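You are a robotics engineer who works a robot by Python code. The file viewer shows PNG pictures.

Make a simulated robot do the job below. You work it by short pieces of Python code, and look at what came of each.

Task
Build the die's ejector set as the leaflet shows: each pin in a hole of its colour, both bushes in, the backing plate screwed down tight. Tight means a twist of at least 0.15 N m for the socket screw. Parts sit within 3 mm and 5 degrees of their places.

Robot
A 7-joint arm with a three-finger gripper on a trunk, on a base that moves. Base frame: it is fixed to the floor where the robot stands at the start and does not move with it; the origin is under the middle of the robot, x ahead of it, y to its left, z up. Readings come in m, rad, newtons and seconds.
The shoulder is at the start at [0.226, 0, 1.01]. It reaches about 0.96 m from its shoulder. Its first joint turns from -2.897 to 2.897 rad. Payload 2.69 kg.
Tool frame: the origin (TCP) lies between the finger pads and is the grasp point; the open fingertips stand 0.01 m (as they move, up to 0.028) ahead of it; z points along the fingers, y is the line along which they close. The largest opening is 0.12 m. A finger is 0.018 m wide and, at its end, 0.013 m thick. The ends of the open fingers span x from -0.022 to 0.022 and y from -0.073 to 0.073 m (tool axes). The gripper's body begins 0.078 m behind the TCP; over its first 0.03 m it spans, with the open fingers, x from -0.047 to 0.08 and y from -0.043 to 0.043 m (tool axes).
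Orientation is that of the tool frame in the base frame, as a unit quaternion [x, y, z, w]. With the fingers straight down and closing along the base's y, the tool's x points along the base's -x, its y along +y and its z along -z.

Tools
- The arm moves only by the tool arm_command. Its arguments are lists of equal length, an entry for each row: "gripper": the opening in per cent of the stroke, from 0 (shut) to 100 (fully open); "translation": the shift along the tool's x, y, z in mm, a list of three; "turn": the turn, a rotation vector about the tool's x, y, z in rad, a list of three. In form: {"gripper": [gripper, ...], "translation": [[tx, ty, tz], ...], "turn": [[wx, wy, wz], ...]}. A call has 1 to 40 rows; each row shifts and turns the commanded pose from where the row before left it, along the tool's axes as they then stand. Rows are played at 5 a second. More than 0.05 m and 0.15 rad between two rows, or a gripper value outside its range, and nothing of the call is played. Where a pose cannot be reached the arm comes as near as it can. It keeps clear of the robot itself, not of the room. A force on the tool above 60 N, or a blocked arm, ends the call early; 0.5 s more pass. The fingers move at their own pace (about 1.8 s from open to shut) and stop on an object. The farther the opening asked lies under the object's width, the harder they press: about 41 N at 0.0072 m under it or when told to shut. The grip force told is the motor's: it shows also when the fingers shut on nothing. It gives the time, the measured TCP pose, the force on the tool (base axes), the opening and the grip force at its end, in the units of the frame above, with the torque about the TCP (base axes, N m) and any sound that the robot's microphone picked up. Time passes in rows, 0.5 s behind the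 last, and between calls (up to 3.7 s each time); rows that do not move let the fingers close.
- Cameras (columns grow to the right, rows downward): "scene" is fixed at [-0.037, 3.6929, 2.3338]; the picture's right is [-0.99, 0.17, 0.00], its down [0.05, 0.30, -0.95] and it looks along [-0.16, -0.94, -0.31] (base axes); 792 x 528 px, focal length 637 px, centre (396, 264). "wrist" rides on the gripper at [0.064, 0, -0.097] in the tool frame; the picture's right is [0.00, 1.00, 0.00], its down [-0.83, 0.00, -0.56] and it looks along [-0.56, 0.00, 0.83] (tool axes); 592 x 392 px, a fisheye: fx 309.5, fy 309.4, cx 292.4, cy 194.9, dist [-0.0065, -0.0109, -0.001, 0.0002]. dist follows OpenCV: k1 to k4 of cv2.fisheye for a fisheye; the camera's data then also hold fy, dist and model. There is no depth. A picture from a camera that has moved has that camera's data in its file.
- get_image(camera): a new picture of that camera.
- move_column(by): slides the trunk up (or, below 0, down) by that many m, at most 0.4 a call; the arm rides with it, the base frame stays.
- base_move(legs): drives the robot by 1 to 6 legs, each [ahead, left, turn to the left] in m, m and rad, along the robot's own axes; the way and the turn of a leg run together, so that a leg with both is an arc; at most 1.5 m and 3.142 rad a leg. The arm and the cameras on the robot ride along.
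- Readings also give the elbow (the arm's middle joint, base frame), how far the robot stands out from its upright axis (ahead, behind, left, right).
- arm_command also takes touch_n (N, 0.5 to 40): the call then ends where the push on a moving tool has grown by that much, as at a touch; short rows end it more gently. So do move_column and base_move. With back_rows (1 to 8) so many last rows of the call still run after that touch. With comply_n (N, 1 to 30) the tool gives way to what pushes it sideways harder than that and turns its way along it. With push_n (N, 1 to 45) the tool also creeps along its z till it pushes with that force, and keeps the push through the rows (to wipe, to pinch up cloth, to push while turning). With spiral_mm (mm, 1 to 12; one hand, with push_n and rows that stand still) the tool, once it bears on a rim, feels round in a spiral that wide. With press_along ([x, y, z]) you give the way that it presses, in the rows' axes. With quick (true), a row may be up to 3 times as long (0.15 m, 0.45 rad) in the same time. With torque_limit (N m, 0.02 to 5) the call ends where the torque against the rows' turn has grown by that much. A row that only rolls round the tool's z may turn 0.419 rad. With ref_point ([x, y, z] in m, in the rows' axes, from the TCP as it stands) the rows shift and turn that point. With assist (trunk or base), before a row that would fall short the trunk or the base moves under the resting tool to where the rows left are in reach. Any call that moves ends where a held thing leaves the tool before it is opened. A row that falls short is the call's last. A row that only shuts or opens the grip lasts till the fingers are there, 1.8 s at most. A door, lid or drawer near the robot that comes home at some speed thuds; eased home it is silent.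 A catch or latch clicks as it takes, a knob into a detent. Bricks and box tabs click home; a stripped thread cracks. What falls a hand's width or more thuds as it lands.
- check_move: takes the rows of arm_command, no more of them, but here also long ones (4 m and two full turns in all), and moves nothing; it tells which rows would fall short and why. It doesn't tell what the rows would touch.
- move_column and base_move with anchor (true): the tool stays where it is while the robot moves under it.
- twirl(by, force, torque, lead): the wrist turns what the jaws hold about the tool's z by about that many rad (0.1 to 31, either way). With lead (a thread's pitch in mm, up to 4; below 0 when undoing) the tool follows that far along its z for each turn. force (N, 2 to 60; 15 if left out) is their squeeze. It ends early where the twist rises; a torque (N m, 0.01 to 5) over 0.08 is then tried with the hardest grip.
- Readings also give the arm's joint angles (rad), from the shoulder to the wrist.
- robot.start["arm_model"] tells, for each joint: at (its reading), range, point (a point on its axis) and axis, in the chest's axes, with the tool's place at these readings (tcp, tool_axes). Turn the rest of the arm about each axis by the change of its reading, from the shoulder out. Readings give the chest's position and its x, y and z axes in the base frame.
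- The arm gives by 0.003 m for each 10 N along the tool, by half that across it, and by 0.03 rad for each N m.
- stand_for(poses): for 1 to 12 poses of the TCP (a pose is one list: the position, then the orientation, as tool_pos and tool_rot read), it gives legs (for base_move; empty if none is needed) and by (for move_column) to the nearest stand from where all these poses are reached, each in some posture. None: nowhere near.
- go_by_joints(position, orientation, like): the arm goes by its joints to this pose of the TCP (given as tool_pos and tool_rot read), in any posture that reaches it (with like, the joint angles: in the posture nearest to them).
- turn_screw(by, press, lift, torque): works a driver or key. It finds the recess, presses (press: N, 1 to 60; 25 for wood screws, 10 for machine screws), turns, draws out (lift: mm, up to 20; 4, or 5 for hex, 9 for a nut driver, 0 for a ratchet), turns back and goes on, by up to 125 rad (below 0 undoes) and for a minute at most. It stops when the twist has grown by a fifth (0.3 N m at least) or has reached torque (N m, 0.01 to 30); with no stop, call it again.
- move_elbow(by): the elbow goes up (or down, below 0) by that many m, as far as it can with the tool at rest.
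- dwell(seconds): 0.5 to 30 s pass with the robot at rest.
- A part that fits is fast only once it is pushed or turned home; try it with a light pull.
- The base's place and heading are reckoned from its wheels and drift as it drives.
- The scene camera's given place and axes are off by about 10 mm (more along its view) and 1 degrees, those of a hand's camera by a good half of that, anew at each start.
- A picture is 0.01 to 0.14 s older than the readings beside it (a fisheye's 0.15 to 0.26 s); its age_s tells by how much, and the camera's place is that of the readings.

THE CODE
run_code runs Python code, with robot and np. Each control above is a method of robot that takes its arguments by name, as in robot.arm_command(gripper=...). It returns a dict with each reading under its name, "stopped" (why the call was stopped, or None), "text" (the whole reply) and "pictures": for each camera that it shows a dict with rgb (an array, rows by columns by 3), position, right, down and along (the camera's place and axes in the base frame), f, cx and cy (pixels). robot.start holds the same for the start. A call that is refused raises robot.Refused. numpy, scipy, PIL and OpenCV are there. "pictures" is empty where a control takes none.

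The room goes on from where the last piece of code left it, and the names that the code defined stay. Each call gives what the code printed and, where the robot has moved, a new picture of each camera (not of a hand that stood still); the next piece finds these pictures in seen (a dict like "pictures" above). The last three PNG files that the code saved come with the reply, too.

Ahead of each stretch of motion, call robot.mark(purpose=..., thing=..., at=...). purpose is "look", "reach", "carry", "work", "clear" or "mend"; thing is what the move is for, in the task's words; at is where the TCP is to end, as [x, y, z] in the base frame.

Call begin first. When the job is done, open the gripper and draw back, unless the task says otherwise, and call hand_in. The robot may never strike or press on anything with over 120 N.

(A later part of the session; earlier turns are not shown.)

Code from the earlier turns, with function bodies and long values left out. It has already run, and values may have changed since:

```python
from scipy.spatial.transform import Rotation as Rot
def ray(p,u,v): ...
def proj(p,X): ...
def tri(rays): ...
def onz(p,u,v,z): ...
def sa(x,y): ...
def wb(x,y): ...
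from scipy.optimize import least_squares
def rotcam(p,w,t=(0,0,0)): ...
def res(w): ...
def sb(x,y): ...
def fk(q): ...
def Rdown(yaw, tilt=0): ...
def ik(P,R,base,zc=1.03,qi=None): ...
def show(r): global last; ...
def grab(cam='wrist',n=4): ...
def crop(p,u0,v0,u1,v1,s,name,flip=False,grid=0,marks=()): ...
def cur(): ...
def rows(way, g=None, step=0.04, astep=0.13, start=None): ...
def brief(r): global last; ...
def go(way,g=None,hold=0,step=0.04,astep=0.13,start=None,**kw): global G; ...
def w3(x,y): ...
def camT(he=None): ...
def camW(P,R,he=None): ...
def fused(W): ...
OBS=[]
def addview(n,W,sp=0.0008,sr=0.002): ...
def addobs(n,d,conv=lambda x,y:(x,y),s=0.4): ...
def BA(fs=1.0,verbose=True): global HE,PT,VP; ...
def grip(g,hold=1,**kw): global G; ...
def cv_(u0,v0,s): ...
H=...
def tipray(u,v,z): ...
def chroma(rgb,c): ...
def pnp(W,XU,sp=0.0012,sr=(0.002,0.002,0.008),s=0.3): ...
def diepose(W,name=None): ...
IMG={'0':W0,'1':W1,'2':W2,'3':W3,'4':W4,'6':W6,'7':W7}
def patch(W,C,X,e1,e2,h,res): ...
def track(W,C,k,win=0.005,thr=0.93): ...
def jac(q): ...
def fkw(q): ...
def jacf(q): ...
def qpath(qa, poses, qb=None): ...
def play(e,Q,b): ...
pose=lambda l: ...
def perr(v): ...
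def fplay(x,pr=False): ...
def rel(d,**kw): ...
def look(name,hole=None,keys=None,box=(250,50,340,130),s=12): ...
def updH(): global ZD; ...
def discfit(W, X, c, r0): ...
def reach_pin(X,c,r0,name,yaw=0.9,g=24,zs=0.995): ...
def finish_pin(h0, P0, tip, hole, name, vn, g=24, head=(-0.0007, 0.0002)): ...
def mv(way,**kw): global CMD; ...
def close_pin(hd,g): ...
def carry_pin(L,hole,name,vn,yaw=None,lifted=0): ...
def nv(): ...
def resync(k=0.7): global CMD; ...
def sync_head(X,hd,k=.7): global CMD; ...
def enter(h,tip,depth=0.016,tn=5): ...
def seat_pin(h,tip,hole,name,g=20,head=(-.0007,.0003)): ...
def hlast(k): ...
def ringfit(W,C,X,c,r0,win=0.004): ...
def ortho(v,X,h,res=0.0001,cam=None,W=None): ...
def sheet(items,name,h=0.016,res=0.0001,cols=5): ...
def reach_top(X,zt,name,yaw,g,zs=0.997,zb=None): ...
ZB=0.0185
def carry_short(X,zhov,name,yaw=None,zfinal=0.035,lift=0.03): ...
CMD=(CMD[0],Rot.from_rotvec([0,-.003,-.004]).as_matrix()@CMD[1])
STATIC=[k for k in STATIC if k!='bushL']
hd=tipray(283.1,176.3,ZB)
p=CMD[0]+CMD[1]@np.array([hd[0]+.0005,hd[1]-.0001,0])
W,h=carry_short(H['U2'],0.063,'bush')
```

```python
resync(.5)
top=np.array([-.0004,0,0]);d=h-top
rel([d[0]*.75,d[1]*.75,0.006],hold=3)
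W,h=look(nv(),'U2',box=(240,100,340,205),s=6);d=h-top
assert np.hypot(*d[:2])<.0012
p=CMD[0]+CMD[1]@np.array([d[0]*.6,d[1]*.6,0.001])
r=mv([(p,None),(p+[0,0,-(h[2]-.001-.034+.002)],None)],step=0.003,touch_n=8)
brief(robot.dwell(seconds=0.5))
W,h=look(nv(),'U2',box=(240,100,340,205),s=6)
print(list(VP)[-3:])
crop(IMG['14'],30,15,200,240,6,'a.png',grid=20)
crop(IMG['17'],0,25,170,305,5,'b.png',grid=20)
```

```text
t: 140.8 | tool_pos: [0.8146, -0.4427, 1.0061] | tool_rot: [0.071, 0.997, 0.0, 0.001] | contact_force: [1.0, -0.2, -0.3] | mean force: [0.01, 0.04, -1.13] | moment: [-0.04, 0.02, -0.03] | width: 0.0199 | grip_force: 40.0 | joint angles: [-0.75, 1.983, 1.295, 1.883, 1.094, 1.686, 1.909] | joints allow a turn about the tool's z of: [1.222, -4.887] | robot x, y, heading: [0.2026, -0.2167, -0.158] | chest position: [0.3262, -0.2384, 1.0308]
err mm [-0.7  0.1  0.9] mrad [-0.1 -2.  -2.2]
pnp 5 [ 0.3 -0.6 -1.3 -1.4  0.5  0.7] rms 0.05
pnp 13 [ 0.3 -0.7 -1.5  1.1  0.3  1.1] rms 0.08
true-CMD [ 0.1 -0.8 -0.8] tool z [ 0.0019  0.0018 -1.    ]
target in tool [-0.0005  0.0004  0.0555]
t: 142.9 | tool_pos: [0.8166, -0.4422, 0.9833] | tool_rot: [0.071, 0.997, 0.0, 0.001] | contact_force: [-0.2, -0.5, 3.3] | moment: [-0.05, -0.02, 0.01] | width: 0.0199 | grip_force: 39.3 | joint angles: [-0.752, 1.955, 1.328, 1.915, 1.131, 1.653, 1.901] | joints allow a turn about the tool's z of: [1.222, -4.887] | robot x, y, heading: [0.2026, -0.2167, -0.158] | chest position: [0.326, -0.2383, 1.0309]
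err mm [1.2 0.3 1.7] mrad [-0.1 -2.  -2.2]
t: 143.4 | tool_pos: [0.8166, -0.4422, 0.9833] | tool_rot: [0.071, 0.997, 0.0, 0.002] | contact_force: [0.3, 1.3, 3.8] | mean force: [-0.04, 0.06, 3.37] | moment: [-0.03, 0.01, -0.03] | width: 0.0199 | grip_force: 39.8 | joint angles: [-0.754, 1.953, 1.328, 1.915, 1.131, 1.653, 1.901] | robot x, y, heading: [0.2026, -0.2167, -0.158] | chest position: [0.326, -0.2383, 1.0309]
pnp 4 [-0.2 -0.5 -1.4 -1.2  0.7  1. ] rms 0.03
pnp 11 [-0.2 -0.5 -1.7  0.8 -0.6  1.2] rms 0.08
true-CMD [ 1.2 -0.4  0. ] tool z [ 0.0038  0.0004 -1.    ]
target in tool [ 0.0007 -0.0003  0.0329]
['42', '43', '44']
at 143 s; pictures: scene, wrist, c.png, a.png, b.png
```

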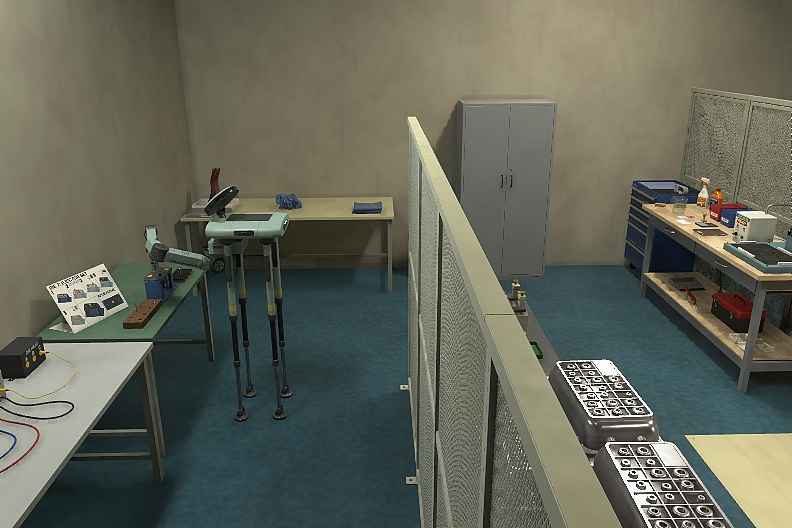

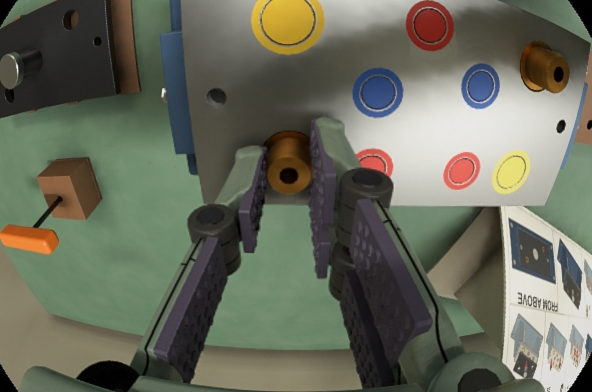

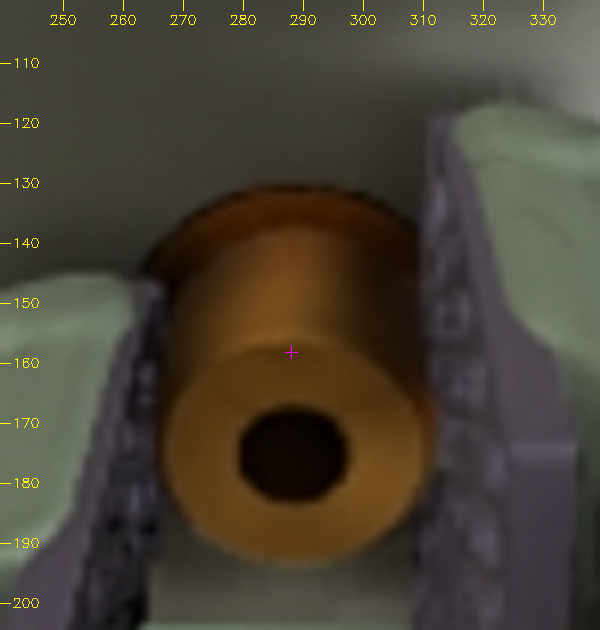

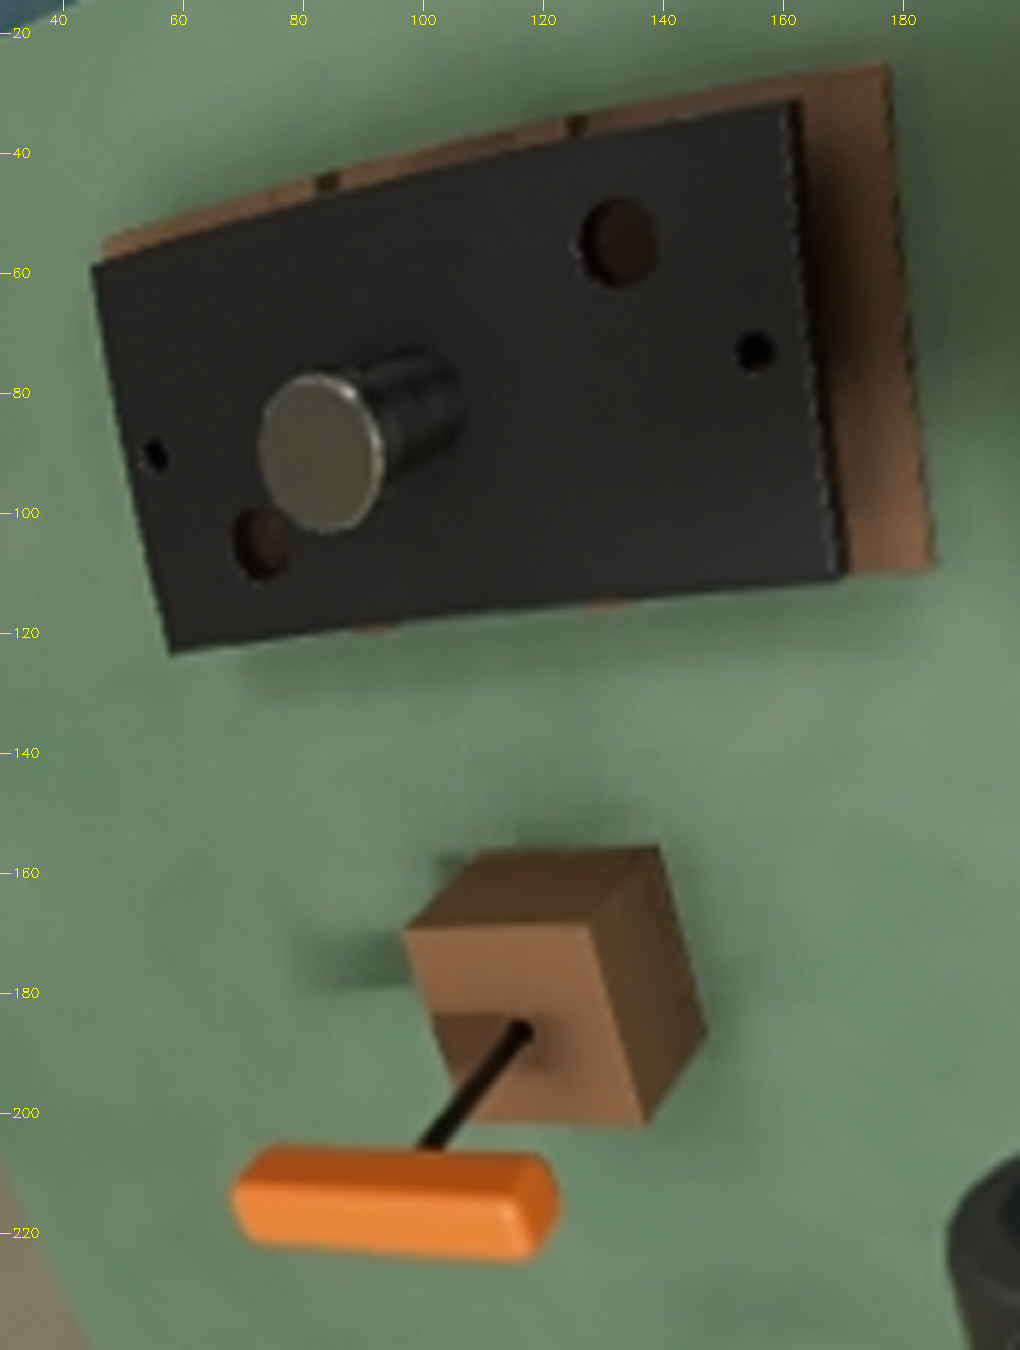

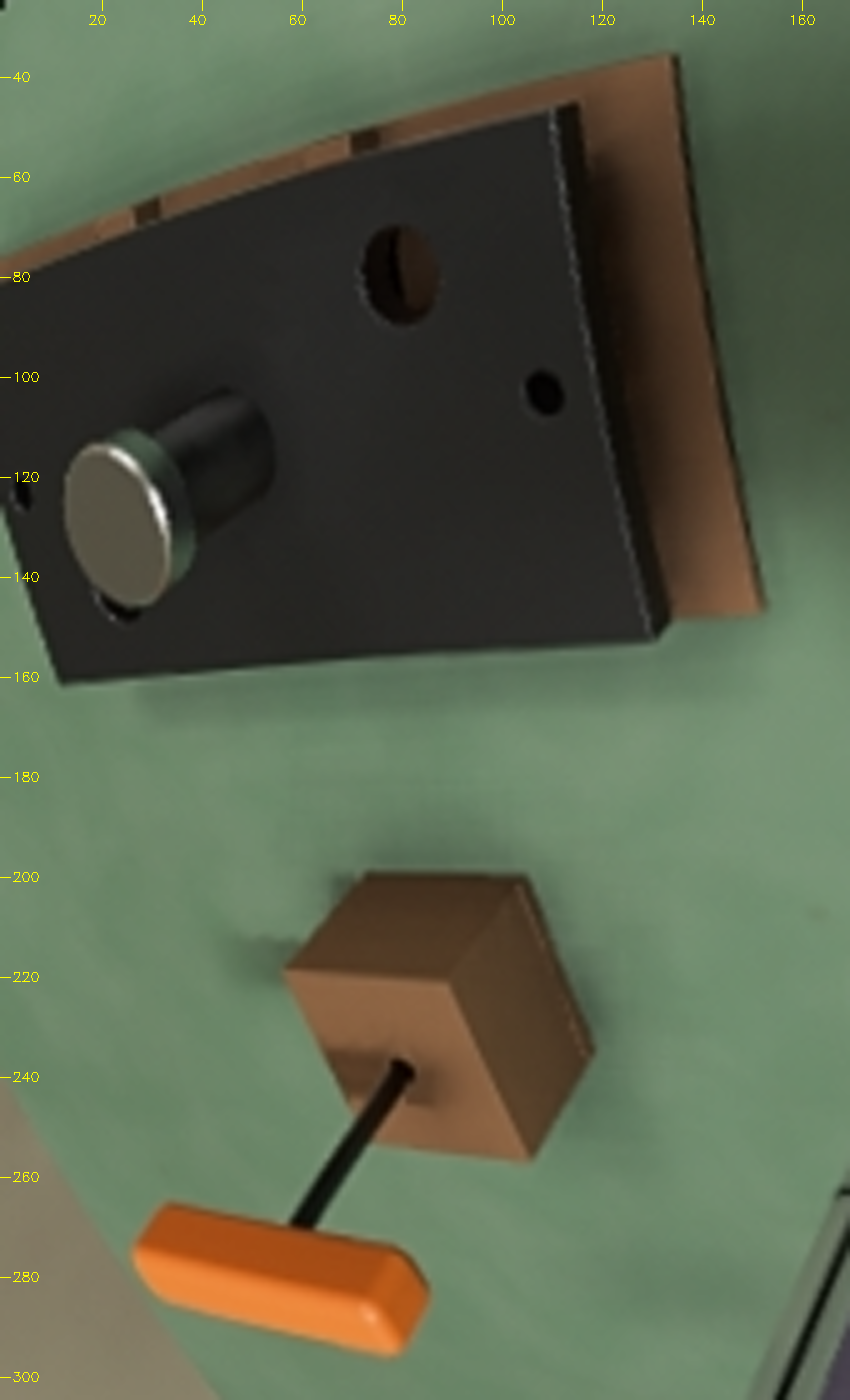

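```python
o14=dict(pk=(318,454),ph1=(617,244),ps1=(756,351),ph2=(261,545),ps2=(156,455),pc1=(790,101),pc2=(837,579),pc3=(169,656),pc4=(90,265),kf=(521,1031),kb1=(402,930),kb2=(586,923),kb3=(645,1127),kh1=(510,1203),kh2=(234,1185),kh3=(528,1259),kh4=(253,1241))
o17=dict(pk=(116,525),ph1=(399,275),ps1=(544,393),pc1=(553,109),pc2=(652,641),pc3=(61,686),kf=(402,1070),kb1=(285,968),kb2=(448,982),kb3=(531,1162),kh1=(368,1310),kh2=(135,1250),kh3=(397,1355),kh4=(161,1299))
o6=dict(pk=(107,209),ph1=(275,80),ps1=(343,134),ph2=(97,284),ps2=(49,235),pc4=(23,128),pc3=(54,355),pc2=(387,268),kf=(218,572),kb1=(161,512),kb2=(252,499),kb3=(288,629))
addobs('14',o14,cv_(30,15,6));addobs('17',o17,cv_(0,25,5));addobs('6',o6,cv_(0,0,4))
Q={}
for k in o14:
    Q[k],e=tri([ray(camW(*VP[o[0]]),o[2],o[3]) for o in OBS if o[1]==k]);print(k,Q[k],e)
yaw_=lambda a,b:np.arctan2(-(a-b)[0],(a-b)[1])
print(yaw_(Q['ps1'],Q['ps2']),yaw_(Q['pc2'],Q['pc3']),yaw_(Q['pc1'],Q['pc4']),yaw_(Q['ph1'],Q['ph2']),np.linalg.norm(Q['ph1']-Q['ph2']))
print('die',yaw_(H['T1'],H['T2']),yaw_(H['U1'],H['U2']),np.linalg.norm(H['U1']-H['U2']),(H['U1']+H['U2'])/2,(H['T1']+H['T2'])/2)
print('key',yaw_(Q['kh1'],Q['kh2']),yaw_(Q['kh3'],Q['kh4']))
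C=camW(*VP['14']);print(np.linalg.norm(onz(C,*cv_(30,15,6)(315,374),Q['pk'][2])-onz(C,*cv_(30,15,6)(326,533),Q['pk'][2])))
```

```text
pk [ 0.716 -0.702  0.861] [0.0006, 0.0005, 0.0004]
ph1 [ 0.6965 -0.6367  0.8186] [0.0005, 0.0006, 0.0003]
ps1 [ 0.7299 -0.6097  0.8189] [0.0004, 0.0005, 0.0002]
ph2 [ 0.7363 -0.7627  0.8227] [0.0005, 0.0005]
ps2 [ 0.7026 -0.7892  0.8223] [0.0001, 0.0001]
pc1 [ 0.678  -0.5846  0.8256] [0.0006, 0.0006]
pc2 [ 0.7858 -0.6057  0.8184] [0.0001, 0.0005, 0.0004]
pc3 [ 0.755  -0.8144  0.8179] [0.0008, 0.0006, 0.0005]
pc4 [ 0.6465 -0.7964  0.8193] [0.0001, 0.0001]
kf [ 0.8754 -0.7264  0.8394] [0.0009, 0.0008, 0.0011]
kb1 [ 0.8429 -0.7547  0.8345] [0.0005, 0.0005, 0.0004]
kb2 [ 0.8512 -0.6939  0.8363] [0.0004, 0.0001, 0.0005]
kb3 [ 0.9088 -0.7005  0.8388] [0.0009, 0.0005, 0.0004]
kh1 [ 0.8742 -0.6819  0.9206] [0.0005, 0.0005]
kh2 [ 0.8625 -0.7685  0.9177] [0.0003, 0.0003]
kh3 [ 0.89   -0.6859  0.9197] [0.0005, 0.0005]
kh4 [ 0.8774 -0.7704  0.9199] [0.0003, 0.0003]
-0.15067717579958384 -0.1463234275128184 -0.1476404336112961 0.3054779842607171 0.13218507916506197
die -0.15342368696291728 0.2921958706400048 0.13614499703666377 [ 0.7964 -0.3779  0.9488] [ 0.7961 -0.3775  0.9489]
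key -0.13507780380329046 -0.14832343814375606
0.03661223098027623
at 143 s; pictures: none, as the robot has not moved
```

```python
p=CMD[0].copy()
robot.mark(purpose='clear',thing='bush',at=(p+[0,0,.03]).tolist())
mv([(p+[0,0,.001],None),(p+[0,0,.001],None,25)])
YP=-0.152
K=np.array([0.716,-0.7005,0.860])
robot.mark(purpose='reach',thing='backing plate',at=(K+[0,0,.008]).tolist())
way=[(p+[0,0,.025],None,None,.015),([0.80,-0.485,1.012],None,42),([0.762,-0.58,1.0],Rdown(YP)),(K+[.005,.012,.085],None),(K+[0,0,.05],None)]
t=robot.check_move(**rows(way,start=CMD))['text'];assert 'fall short' not in t,t
mv(way,hold=3)
WP1=grab();IMG['P1']=WP1;addview('P1',WP1)
crop(WP1,0,0,592,392,3,'a.png',grid=50)
```

```text
t: 144.1 | tool_pos: [0.8165, -0.4426, 0.9834] | tool_rot: [0.071, 0.997, 0.0, 0.002] | contact_force: [0.0, 1.0, -0.6] | moment: [-0.02, 0.05, 0.02] | width: 0.0303 | grip_force: 0.1 | joint angles: [-0.752, 1.955, 1.328, 1.915, 1.131, 1.653, 1.899] | joints allow a turn about the tool's z of: [1.222, -4.887] | robot x, y, heading: [0.2025, -0.2167, -0.158] | chest position: [0.3261, -0.2384, 1.0308]
err mm [ 1.1 -0.1  0.8] mrad [-0.3 -4.  -2.2]
t: 147.2 | tool_pos: [0.7208, -0.7002, 0.9093] | tool_rot: [0.075, 0.997, 0.0, 0.0] | contact_force: [-0.3, 1.3, -0.1] | mean force: [0.03, -0.41, -0.8] | moment: [0.01, -0.01, -0.01] | width: 0.0502 | grip_force: 0.1 | joint angles: [-0.009, 1.85, 1.541, 1.628, 1.29, 1.583, 1.51] | joints allow a turn about the tool's z of: [1.396, -4.538] | robot x, y, heading: [0.2026, -0.2167, -0.158] | chest position: [0.3262, -0.2385, 1.0312]
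err mm [ 4.8  0.3 -0.7] mrad [0.  0.  1.8]
at 147 s; pictures: scene, wrist, a.png
```

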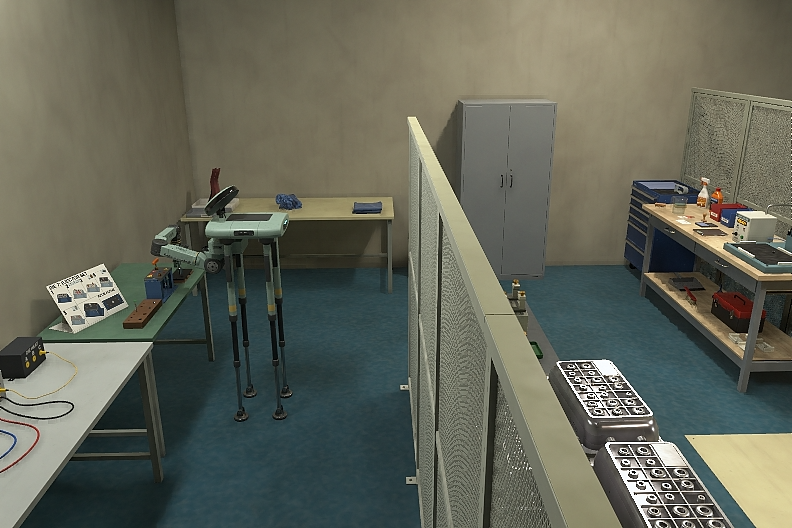

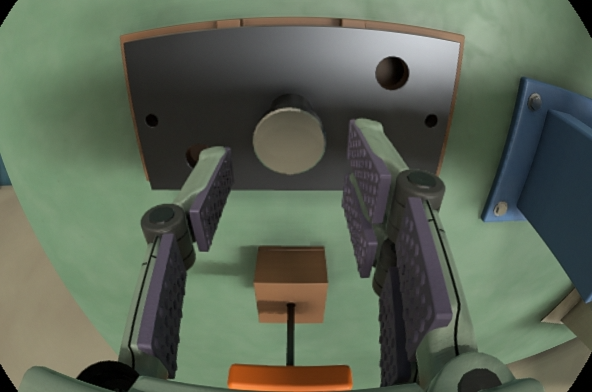

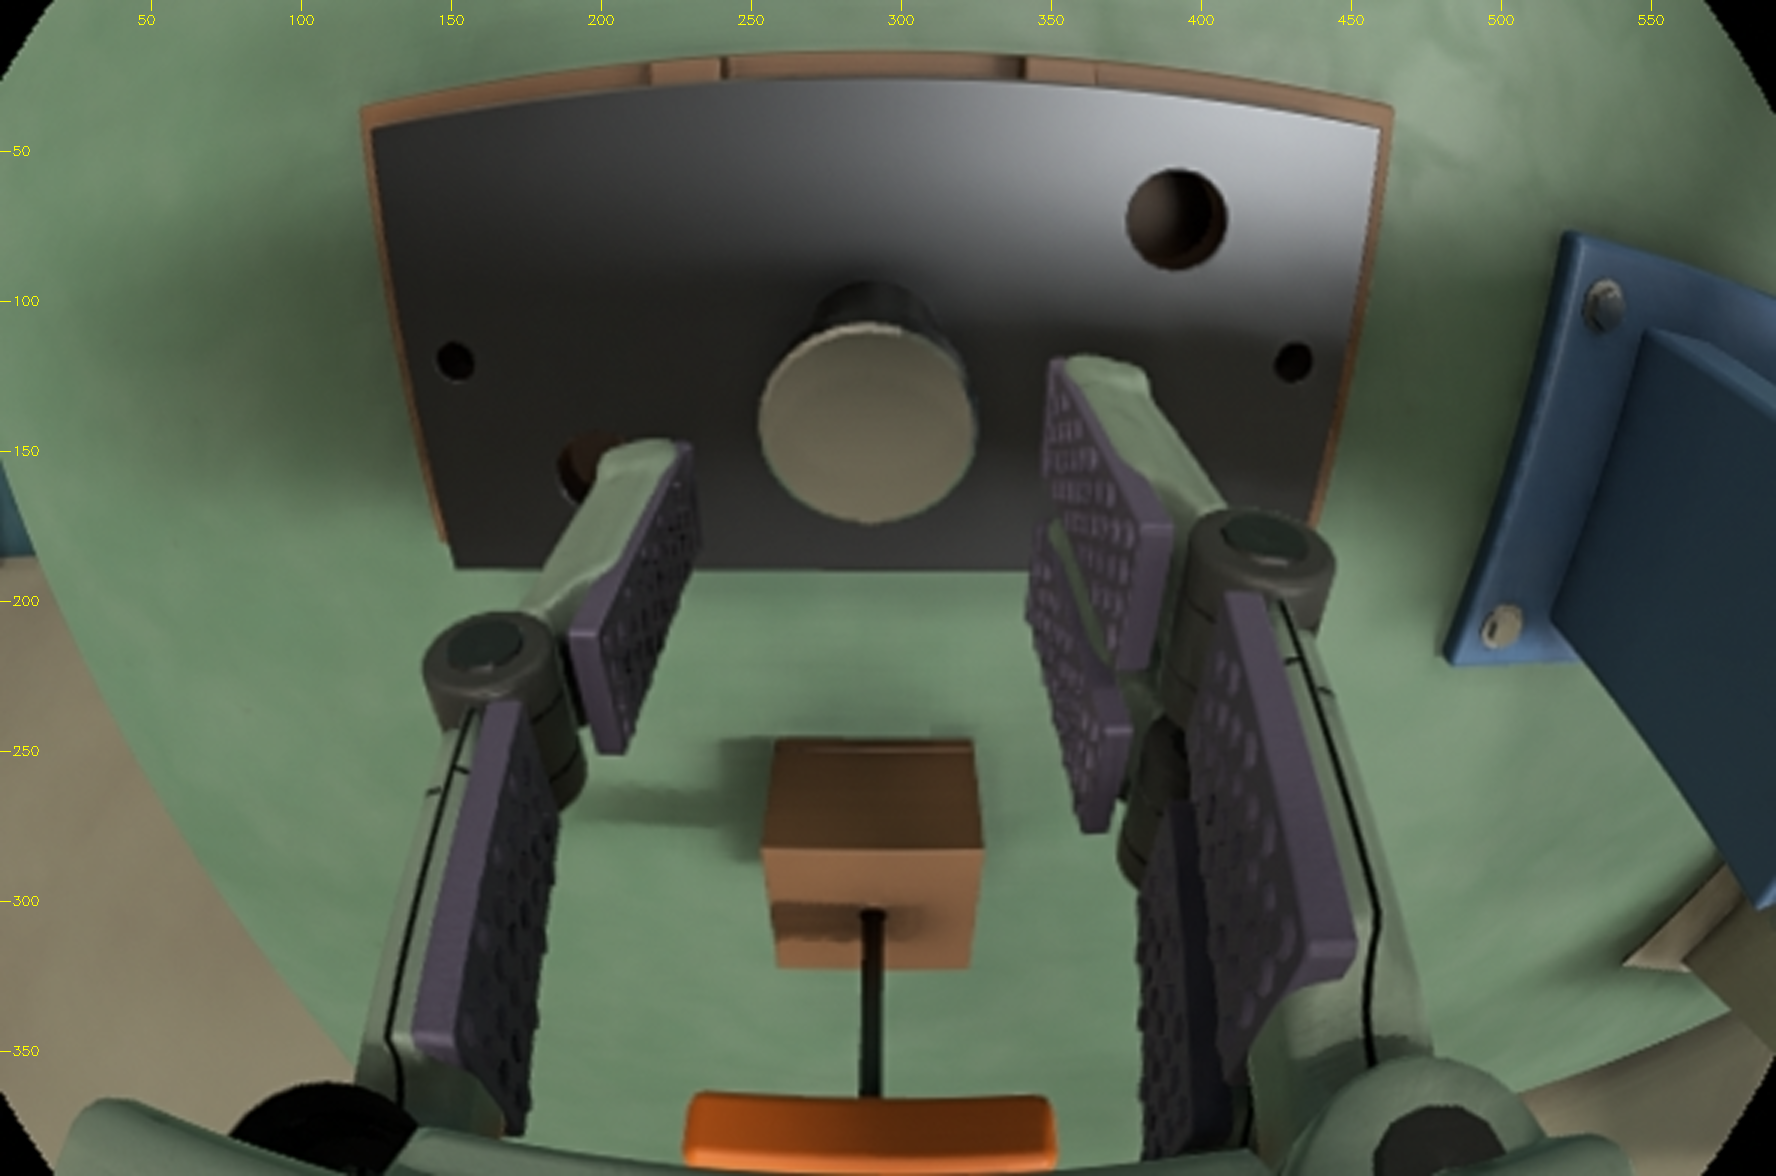

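```python
DC=(H['U1']+H['U2']+H['T1']+H['T2'])/4;DA=yaw_(H['T1'],H['T2']);RD=Rot.from_euler('z',DA).as_matrix()
LOC={k:RD.T@(v-DC)*[1,1,0] for k,v in H.items()};print({k:np.round(v[:2]*1000,1) for k,v in LOC.items()})
LOC['cNL']=-LOC['cFR'];LOC['cNR']=-LOC['cFL']
RT0=np.diag([-1.,1,-1])
def platefit(o,z0,st=0.004):
    X=np.array([LOC[k] for k in o]);U=np.array(list(o.values()))
    f=lambda x:np.r_[(proj(camT(),x[:3]+X@(Rot.from_rotvec(x[3:]).as_matrix()@RT0).T)-U).ravel()/.3,x[3:5]/st]
    r=least_squares(f,[0,0,z0,0,0,0],x_scale=1e-3);print('plate in tool',np.round(r.x*1000,1),'res',np.round(r.fun[:-2]*.3,2))
    return r.x[:3],Rot.from_rotvec(r.x[3:]).as_matrix()@RT0
oP=dict(T1=(1293,361),T2=(455,361),U1=(1177,219.5),cNL=(1380,128),cNR=(371,129),cFR=(455,569))
tp,Rp=platefit({k:w3(*v) for k,v in oP.items()},.09)
kn=tri([(tp,Rp[:,2]),ray(camT(),*w3(867,430))]);print(kn,tp[2]-kn[0][2])
P,R=fused(WP1);print(P,P+R@tp,P+R@kn[0])
addobs('P1',dict(pk=(867,430),ps1=oP['T1'],ps2=oP['T2'],ph1=oP['U1'],pc1=oP['cNL'],pc4=oP['cNR'],pc3=oP['cFR'],kf=(873,914),kb1=(761,849),kb2=(984,849),kb3=(970,968)),w3)
VP['P1']=(P,R)
for k in o14:
    Q[k],e=tri([ray(camW(*VP[o[0]]),o[2],o[3]) for o in OBS if o[1]==k]);print(k,Q[k],e)
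```

```text
{'Y1': array([32.2, 62.6]), 'Y2': array([-31.8, -62.5]), 'R1': array([33.3, 27.3]), 'R2': array([ 34.5, -23. ]), 'R3': array([-35.1,  -4. ]), 'B1': array([-12. ,  26.3]), 'B2': array([ -2.8, -24.1]), 'U1': array([-29.2,  61.2]), 'U2': array([ 29.5, -61.6]), 'T1': array([-0.2, 92.9]), 'T2': array([ -0.2, -92.6]), 'cFL': array([ 54.9, 105.9]), 'cFR': array([  55.3, -104.9])}
plate in tool [ 2.4 -0.  90.1  1.8 -2.   4. ] res [ 0.55  0.43  0.19 -0.67 -0.12  0.33 -0.6  -0.17 -0.71 -0.19  0.65  0.21]
(array([ 0.0025, -0.0001,  0.046 ]), [0.0002, 0.0002]) 0.04414053472125919
[ 0.7198 -0.6999  0.91  ] [ 0.7174 -0.6996  0.8199] [ 0.7173 -0.6997  0.864 ]
pk [ 0.7164 -0.6997  0.8634] [0.0002, 0.0013, 0.0002, 0.0011]
ph1 [ 0.6969 -0.635   0.8211] [0.0002, 0.0011, 0.0003, 0.0006]
ps1 [ 0.73   -0.6086  0.8208] [0.0001, 0.0008, 0.0003, 0.0007]
ph2 [ 0.7363 -0.7627  0.8227] [0.0005, 0.0005]
ps2 [ 0.7027 -0.79    0.8218] [0.0004, 0.0001, 0.0004]
pc1 [ 0.6782 -0.5874  0.8206] [0.0006, 0.0011, 0.0007]
pc2 [ 0.7858 -0.6057  0.8184] [0.0001, 0.0005, 0.0004]
pc3 [ 0.755  -0.8119  0.82  ] [0.0006, 0.0012, 0.0003, 0.0007]
pc4 [ 0.6469 -0.7951  0.8205] [0.0003, 0.0, 0.0003]
kf [ 0.8743 -0.724   0.8415] [0.0005, 0.0013, 0.0012, 0.0004]
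kb1 [ 0.8412 -0.7491  0.8398] [0.0004, 0.002, 0.0007, 0.0014]
kb2 [ 0.8496 -0.69    0.8405] [0.0007, 0.0011, 0.001, 0.0008]
kb3 [ 0.9076 -0.6983  0.8412] [0.0007, 0.0013, 0.0002, 0.0006]
kh1 [ 0.8742 -0.6819  0.9206] [0.0005, 0.0005]
kh2 [ 0.8625 -0.7685  0.9177] [0.0003, 0.0003]
kh3 [ 0.89   -0.6859  0.9197] [0.0005, 0.0005]
kh4 [ 0.8774 -0.7704  0.9199] [0.0003, 0.0003]
at 147 s; pictures: none, as the robot has not moved
```

```python
CMD=(CMD[0]+[.0028,.0003,0],CMD[1])
rel([0.0028,-0.0001,0.038],step=0.015,hold=3)
W=grab();crop(W,220,110,360,250,7,'b.png',grid=10,marks=proj(camT(),[[-.0005,0,.008]]))
grip(0,hold=2)
WP2=grab();crop(WP2,0,0,592,392,3,'a.png',grid=50)
```

```text
t: 148.5 | tool_pos: [0.7155, -0.6989, 0.8732] | tool_rot: [0.075, 0.997, -0.001, 0.0] | contact_force: [0.2, 0.1, 0.0] | mean force: [0.15, -0.08, 0.2] | moment: [-0.02, 0.02, 0.01] | width: 0.0502 | grip_force: 0.0 | joint angles: [-0.007, 1.805, 1.59, 1.663, 1.34, 1.531, 1.485] | joints allow a turn about the tool's z of: [1.396, -4.538] | robot x, y, heading: [0.2026, -0.2167, -0.158] | chest position: [0.3261, -0.2385, 1.0313]
err mm [-0.5  1.   1.2] mrad [-2.   0.2  1.8]
t: 149.9 | tool_pos: [0.7156, -0.6992, 0.8735] | tool_rot: [0.075, 0.997, 0.001, 0.0] | contact_force: [0.5, 4.0, -0.2] | mean force: [-0.03, 2.11, 0.43] | moment: [-0.43, 0.04, -0.04] | width: 0.0345 | grip_force: 40.7 | joint angles: [-0.007, 1.805, 1.59, 1.663, 1.339, 1.532, 1.487] | joints allow a turn about the tool's z of: [1.396, -4.538] | robot x, y, heading: [0.2026, -0.2167, -0.158] | chest position: [0.3261, -0.2382, 1.0313]
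at 150 s; pictures: scene, wrist, b.png, a.png
```

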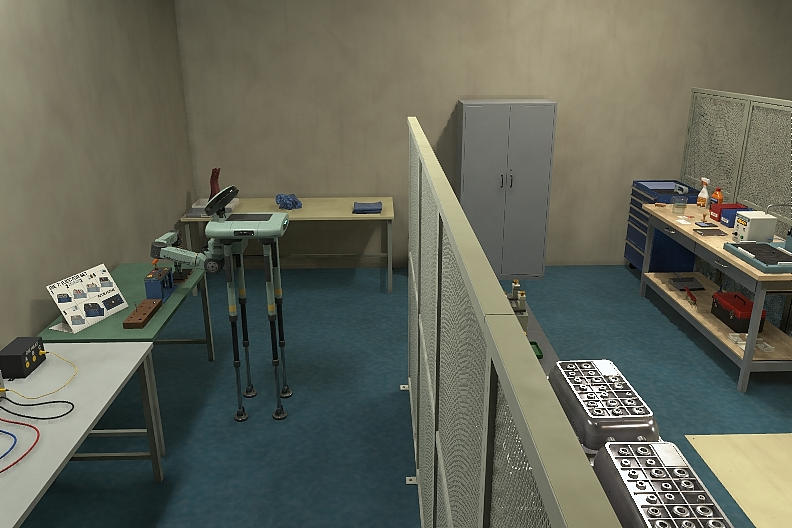

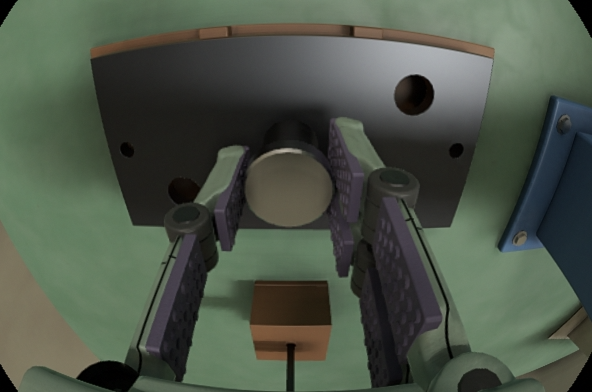

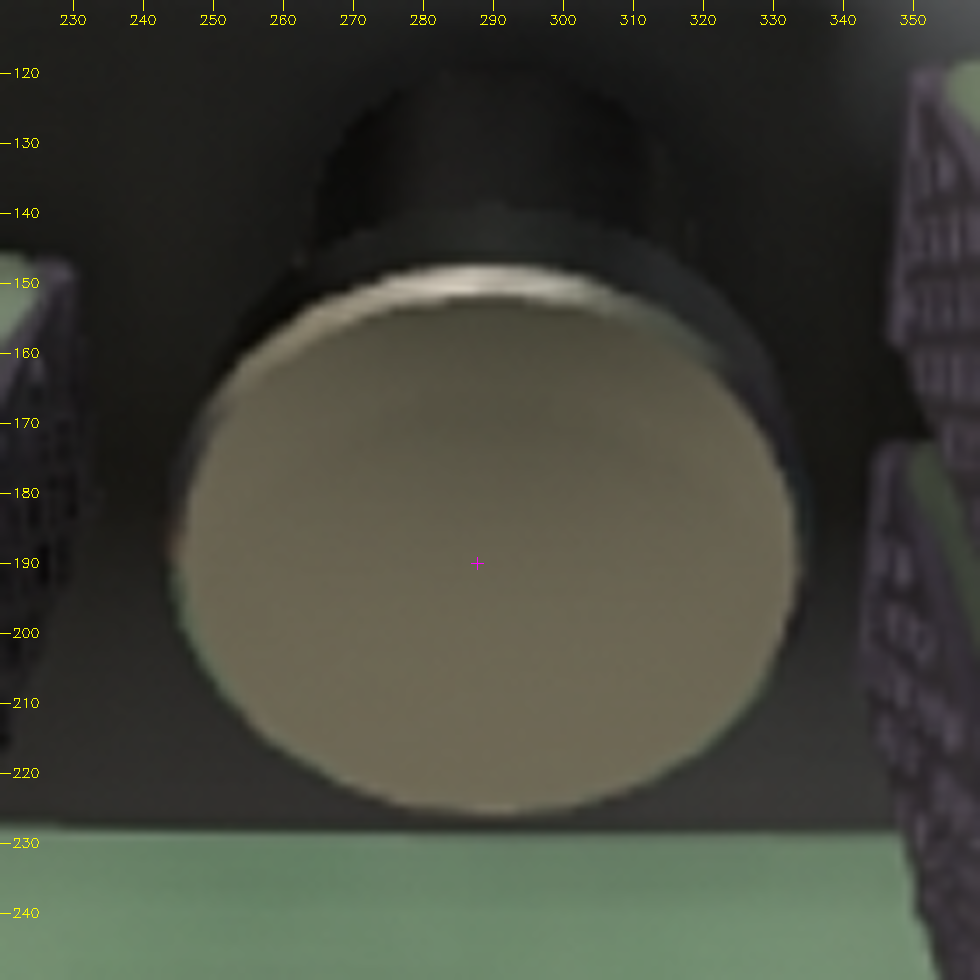

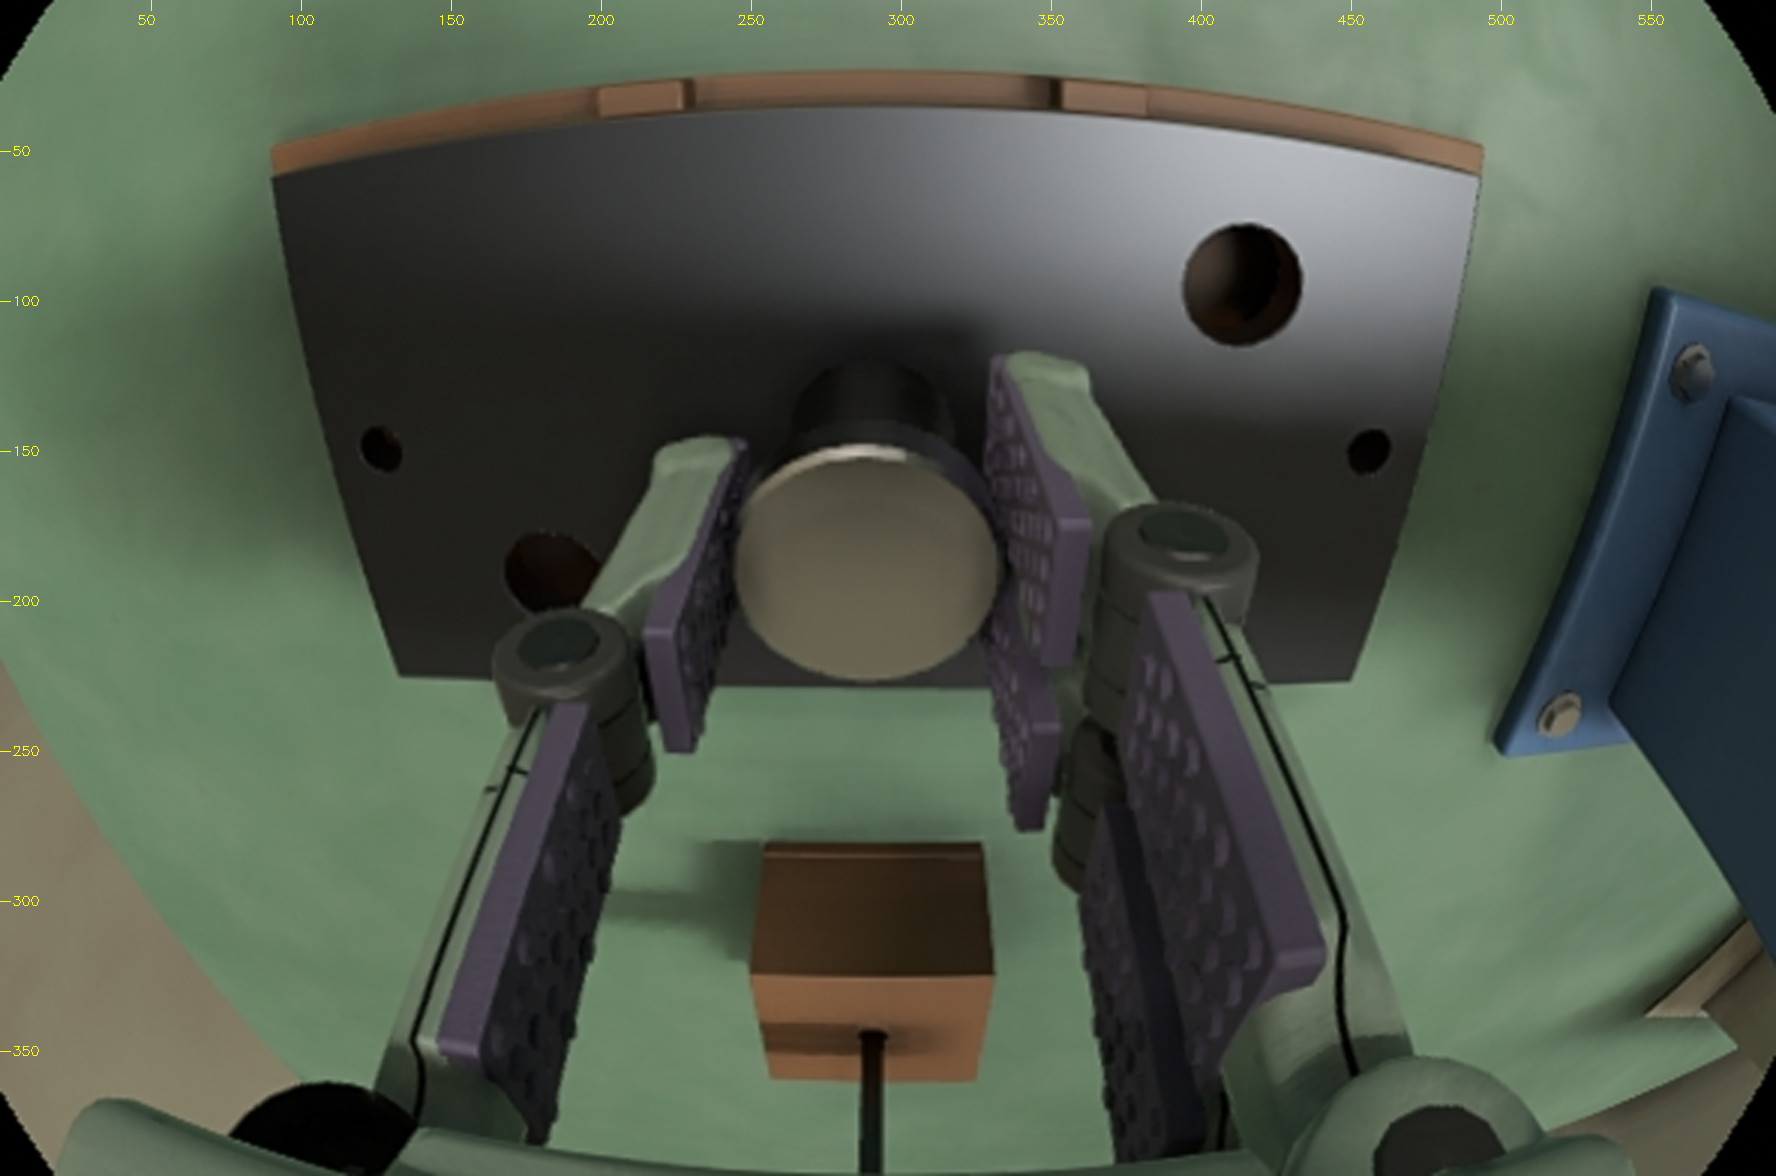

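```python
oP2={k:w3(*v) for k,v in dict(T1=(1369,451),T2=(381,449),U1=(1242,285),cNL=(1481,177),cNR=(272,178),cFR=(398,676),cFL=(1352,682)).items()}
tp,Rp=platefit(oP2,.05)
robot.mark(purpose='carry',thing='backing plate',at=(DC+[0,0,.062]).tolist())
p0=CMD[0].copy()
mv([(p0+[0,0,.012],None,None,.006),(p0+[0,0,.035],None,None,.012)],hold=3)
WP3=grab();crop(WP3,0,0,592,392,3,'a.png',grid=50,marks=list(oP2.values()))
```

```text
plate in tool [-0.8  0.2 51.  -0.7 -2.8  3.4] res [ 0.21  0.49 -0.02 -0.56  0.24  0.57 -0.83 -0.34 -0.79 -0.33  0.87  0.1
  0.23 -0.04]
t: 152.4 | tool_pos: [0.7164, -0.6999, 0.9079] | tool_rot: [0.075, 0.997, 0.0, -0.001] | contact_force: [0.1, 0.2, -19.5] | mean force: [0.38, 0.24, -19.21] | moment: [-0.04, -0.01, -0.02] | width: 0.0345 | grip_force: 41.2 | joint angles: [-0.005, 1.847, 1.541, 1.641, 1.293, 1.58, 1.496] | joints allow a turn about the tool's z of: [1.396, -4.538] | robot x, y, heading: [0.2025, -0.2167, -0.158] | chest position: [0.3271, -0.2395, 1.0323]
err mm [ 0.4 -0.   0.9] mrad [0.2 2.  1.8]
at 152 s; pictures: scene, wrist, a.png
```

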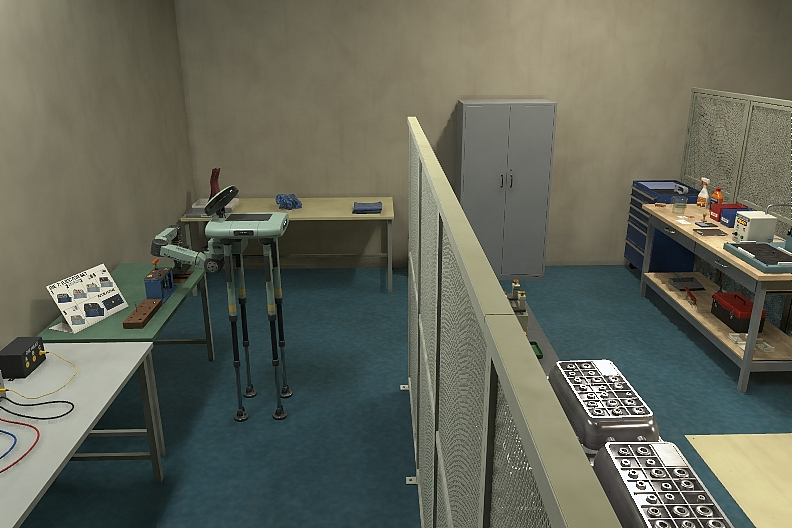

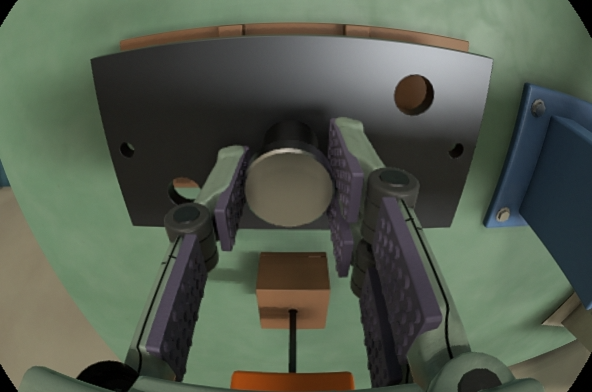

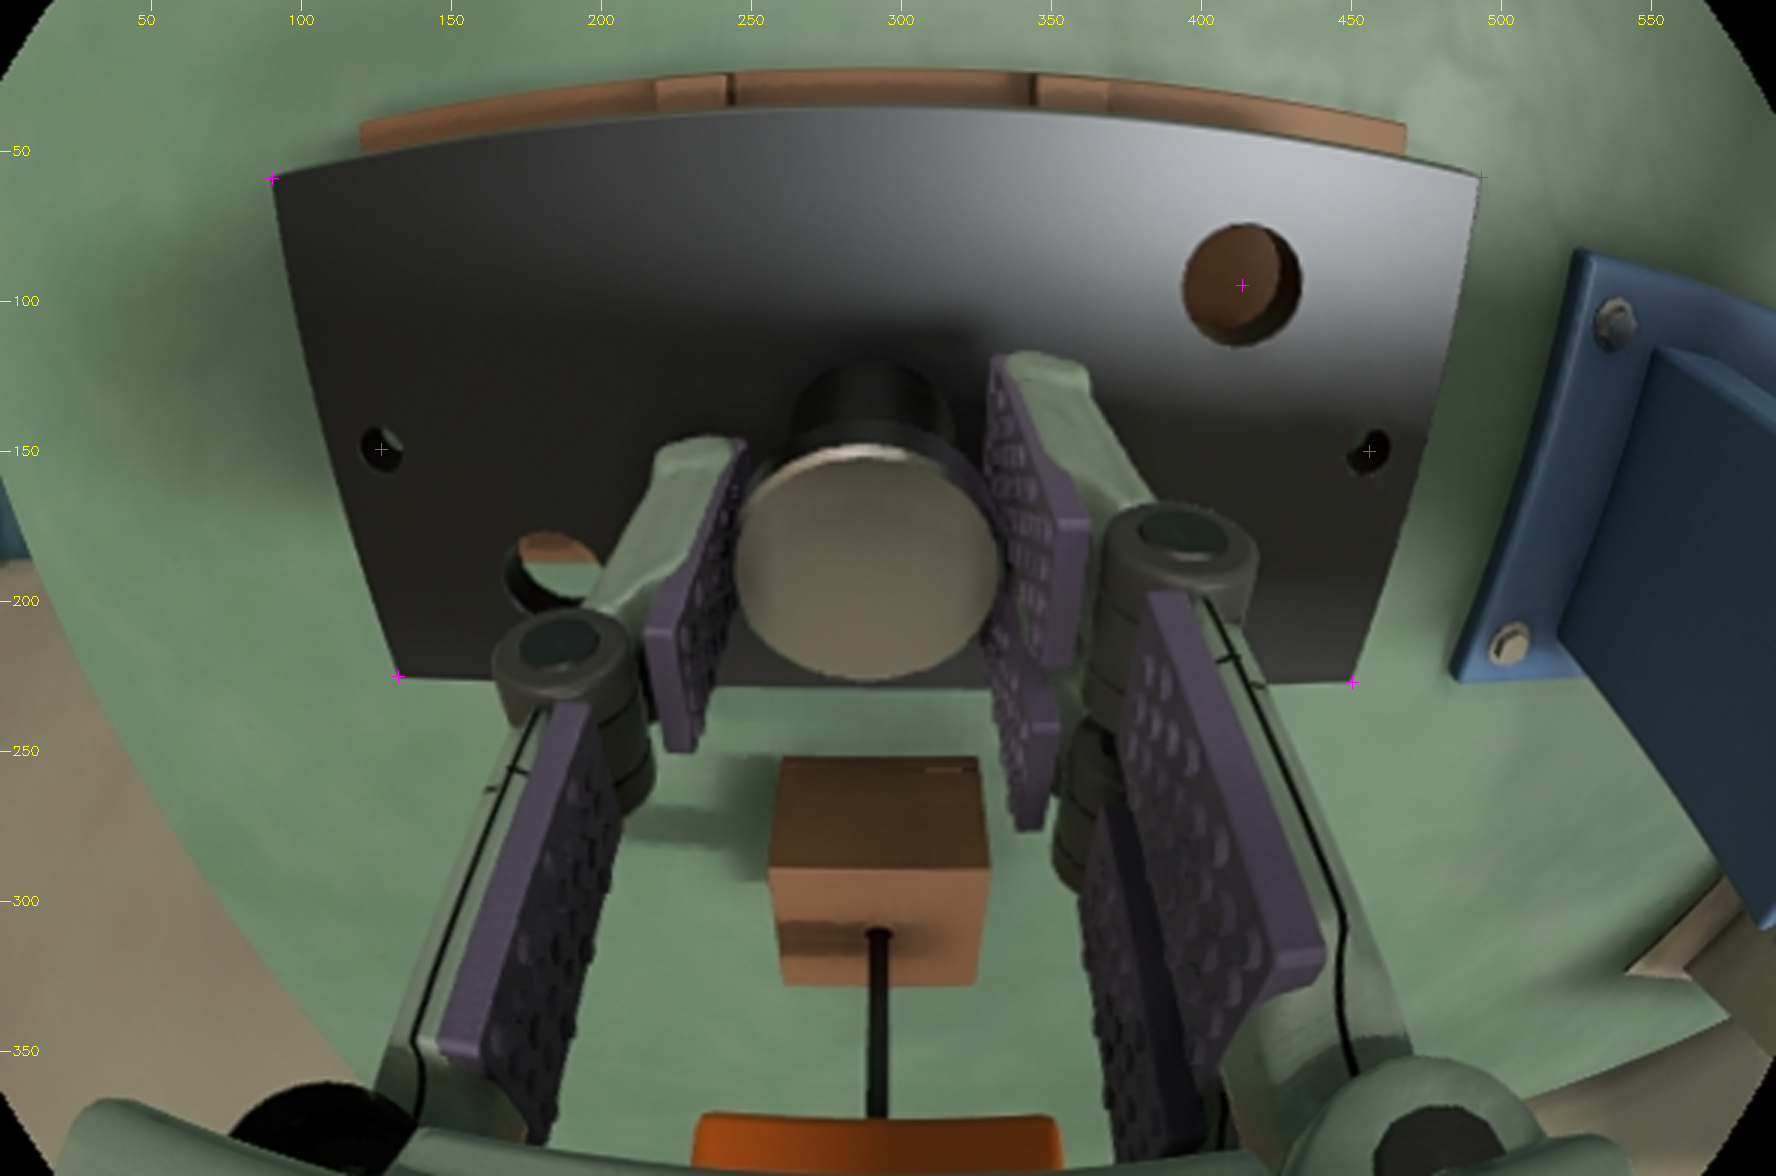

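```python
RT=Rdown(DA+0.0034)
E=DC-RT@np.array([tp[0],tp[1],0]);E[2]=1.034
way=[(p0+[0,.005,.14],None),(p0+[.004,.025,.172],None),(p0+[.012,.055,.182],RT),(E+[-.004,-.02,.018],None),(E+[0,0,.01],None,None,.012),(E,None,None,.006)]
t=robot.check_move(**rows(way,start=CMD,step=.025))['text'];assert 'fall short' not in t,t
mv(way,step=.025,hold=4)
WP4=grab();crop(WP4,0,0,592,392,3,'a.png',grid=50,marks=list(oP2.values()))
crop(IMG['33'],0,0,592,392,3,'b.png',grid=50)
```

```text
t: 158.1 | tool_pos: [0.7929, -0.3781, 1.0343] | tool_rot: [0.075, 0.997, 0.0, -0.001] | contact_force: [-0.1, -0.5, -19.2] | mean force: [-0.05, -0.34, -19.75] | moment: [0.0, 0.02, 0.02] | width: 0.0345 | grip_force: 40.3 | joint angles: [-0.897, 1.871, 1.1, 1.976, 1.089, 1.855, 1.915] | joints allow a turn about the tool's z of: [1.047, -5.061] | robot x, y, heading: [0.2026, -0.2167, -0.158] | chest position: [0.3272, -0.2391, 1.0326]
err mm [-2.5 -0.3  0.3] mrad [ 0.1  2.  -0.1]
at 158 s; pictures: scene, wrist, a.png, b.png
```

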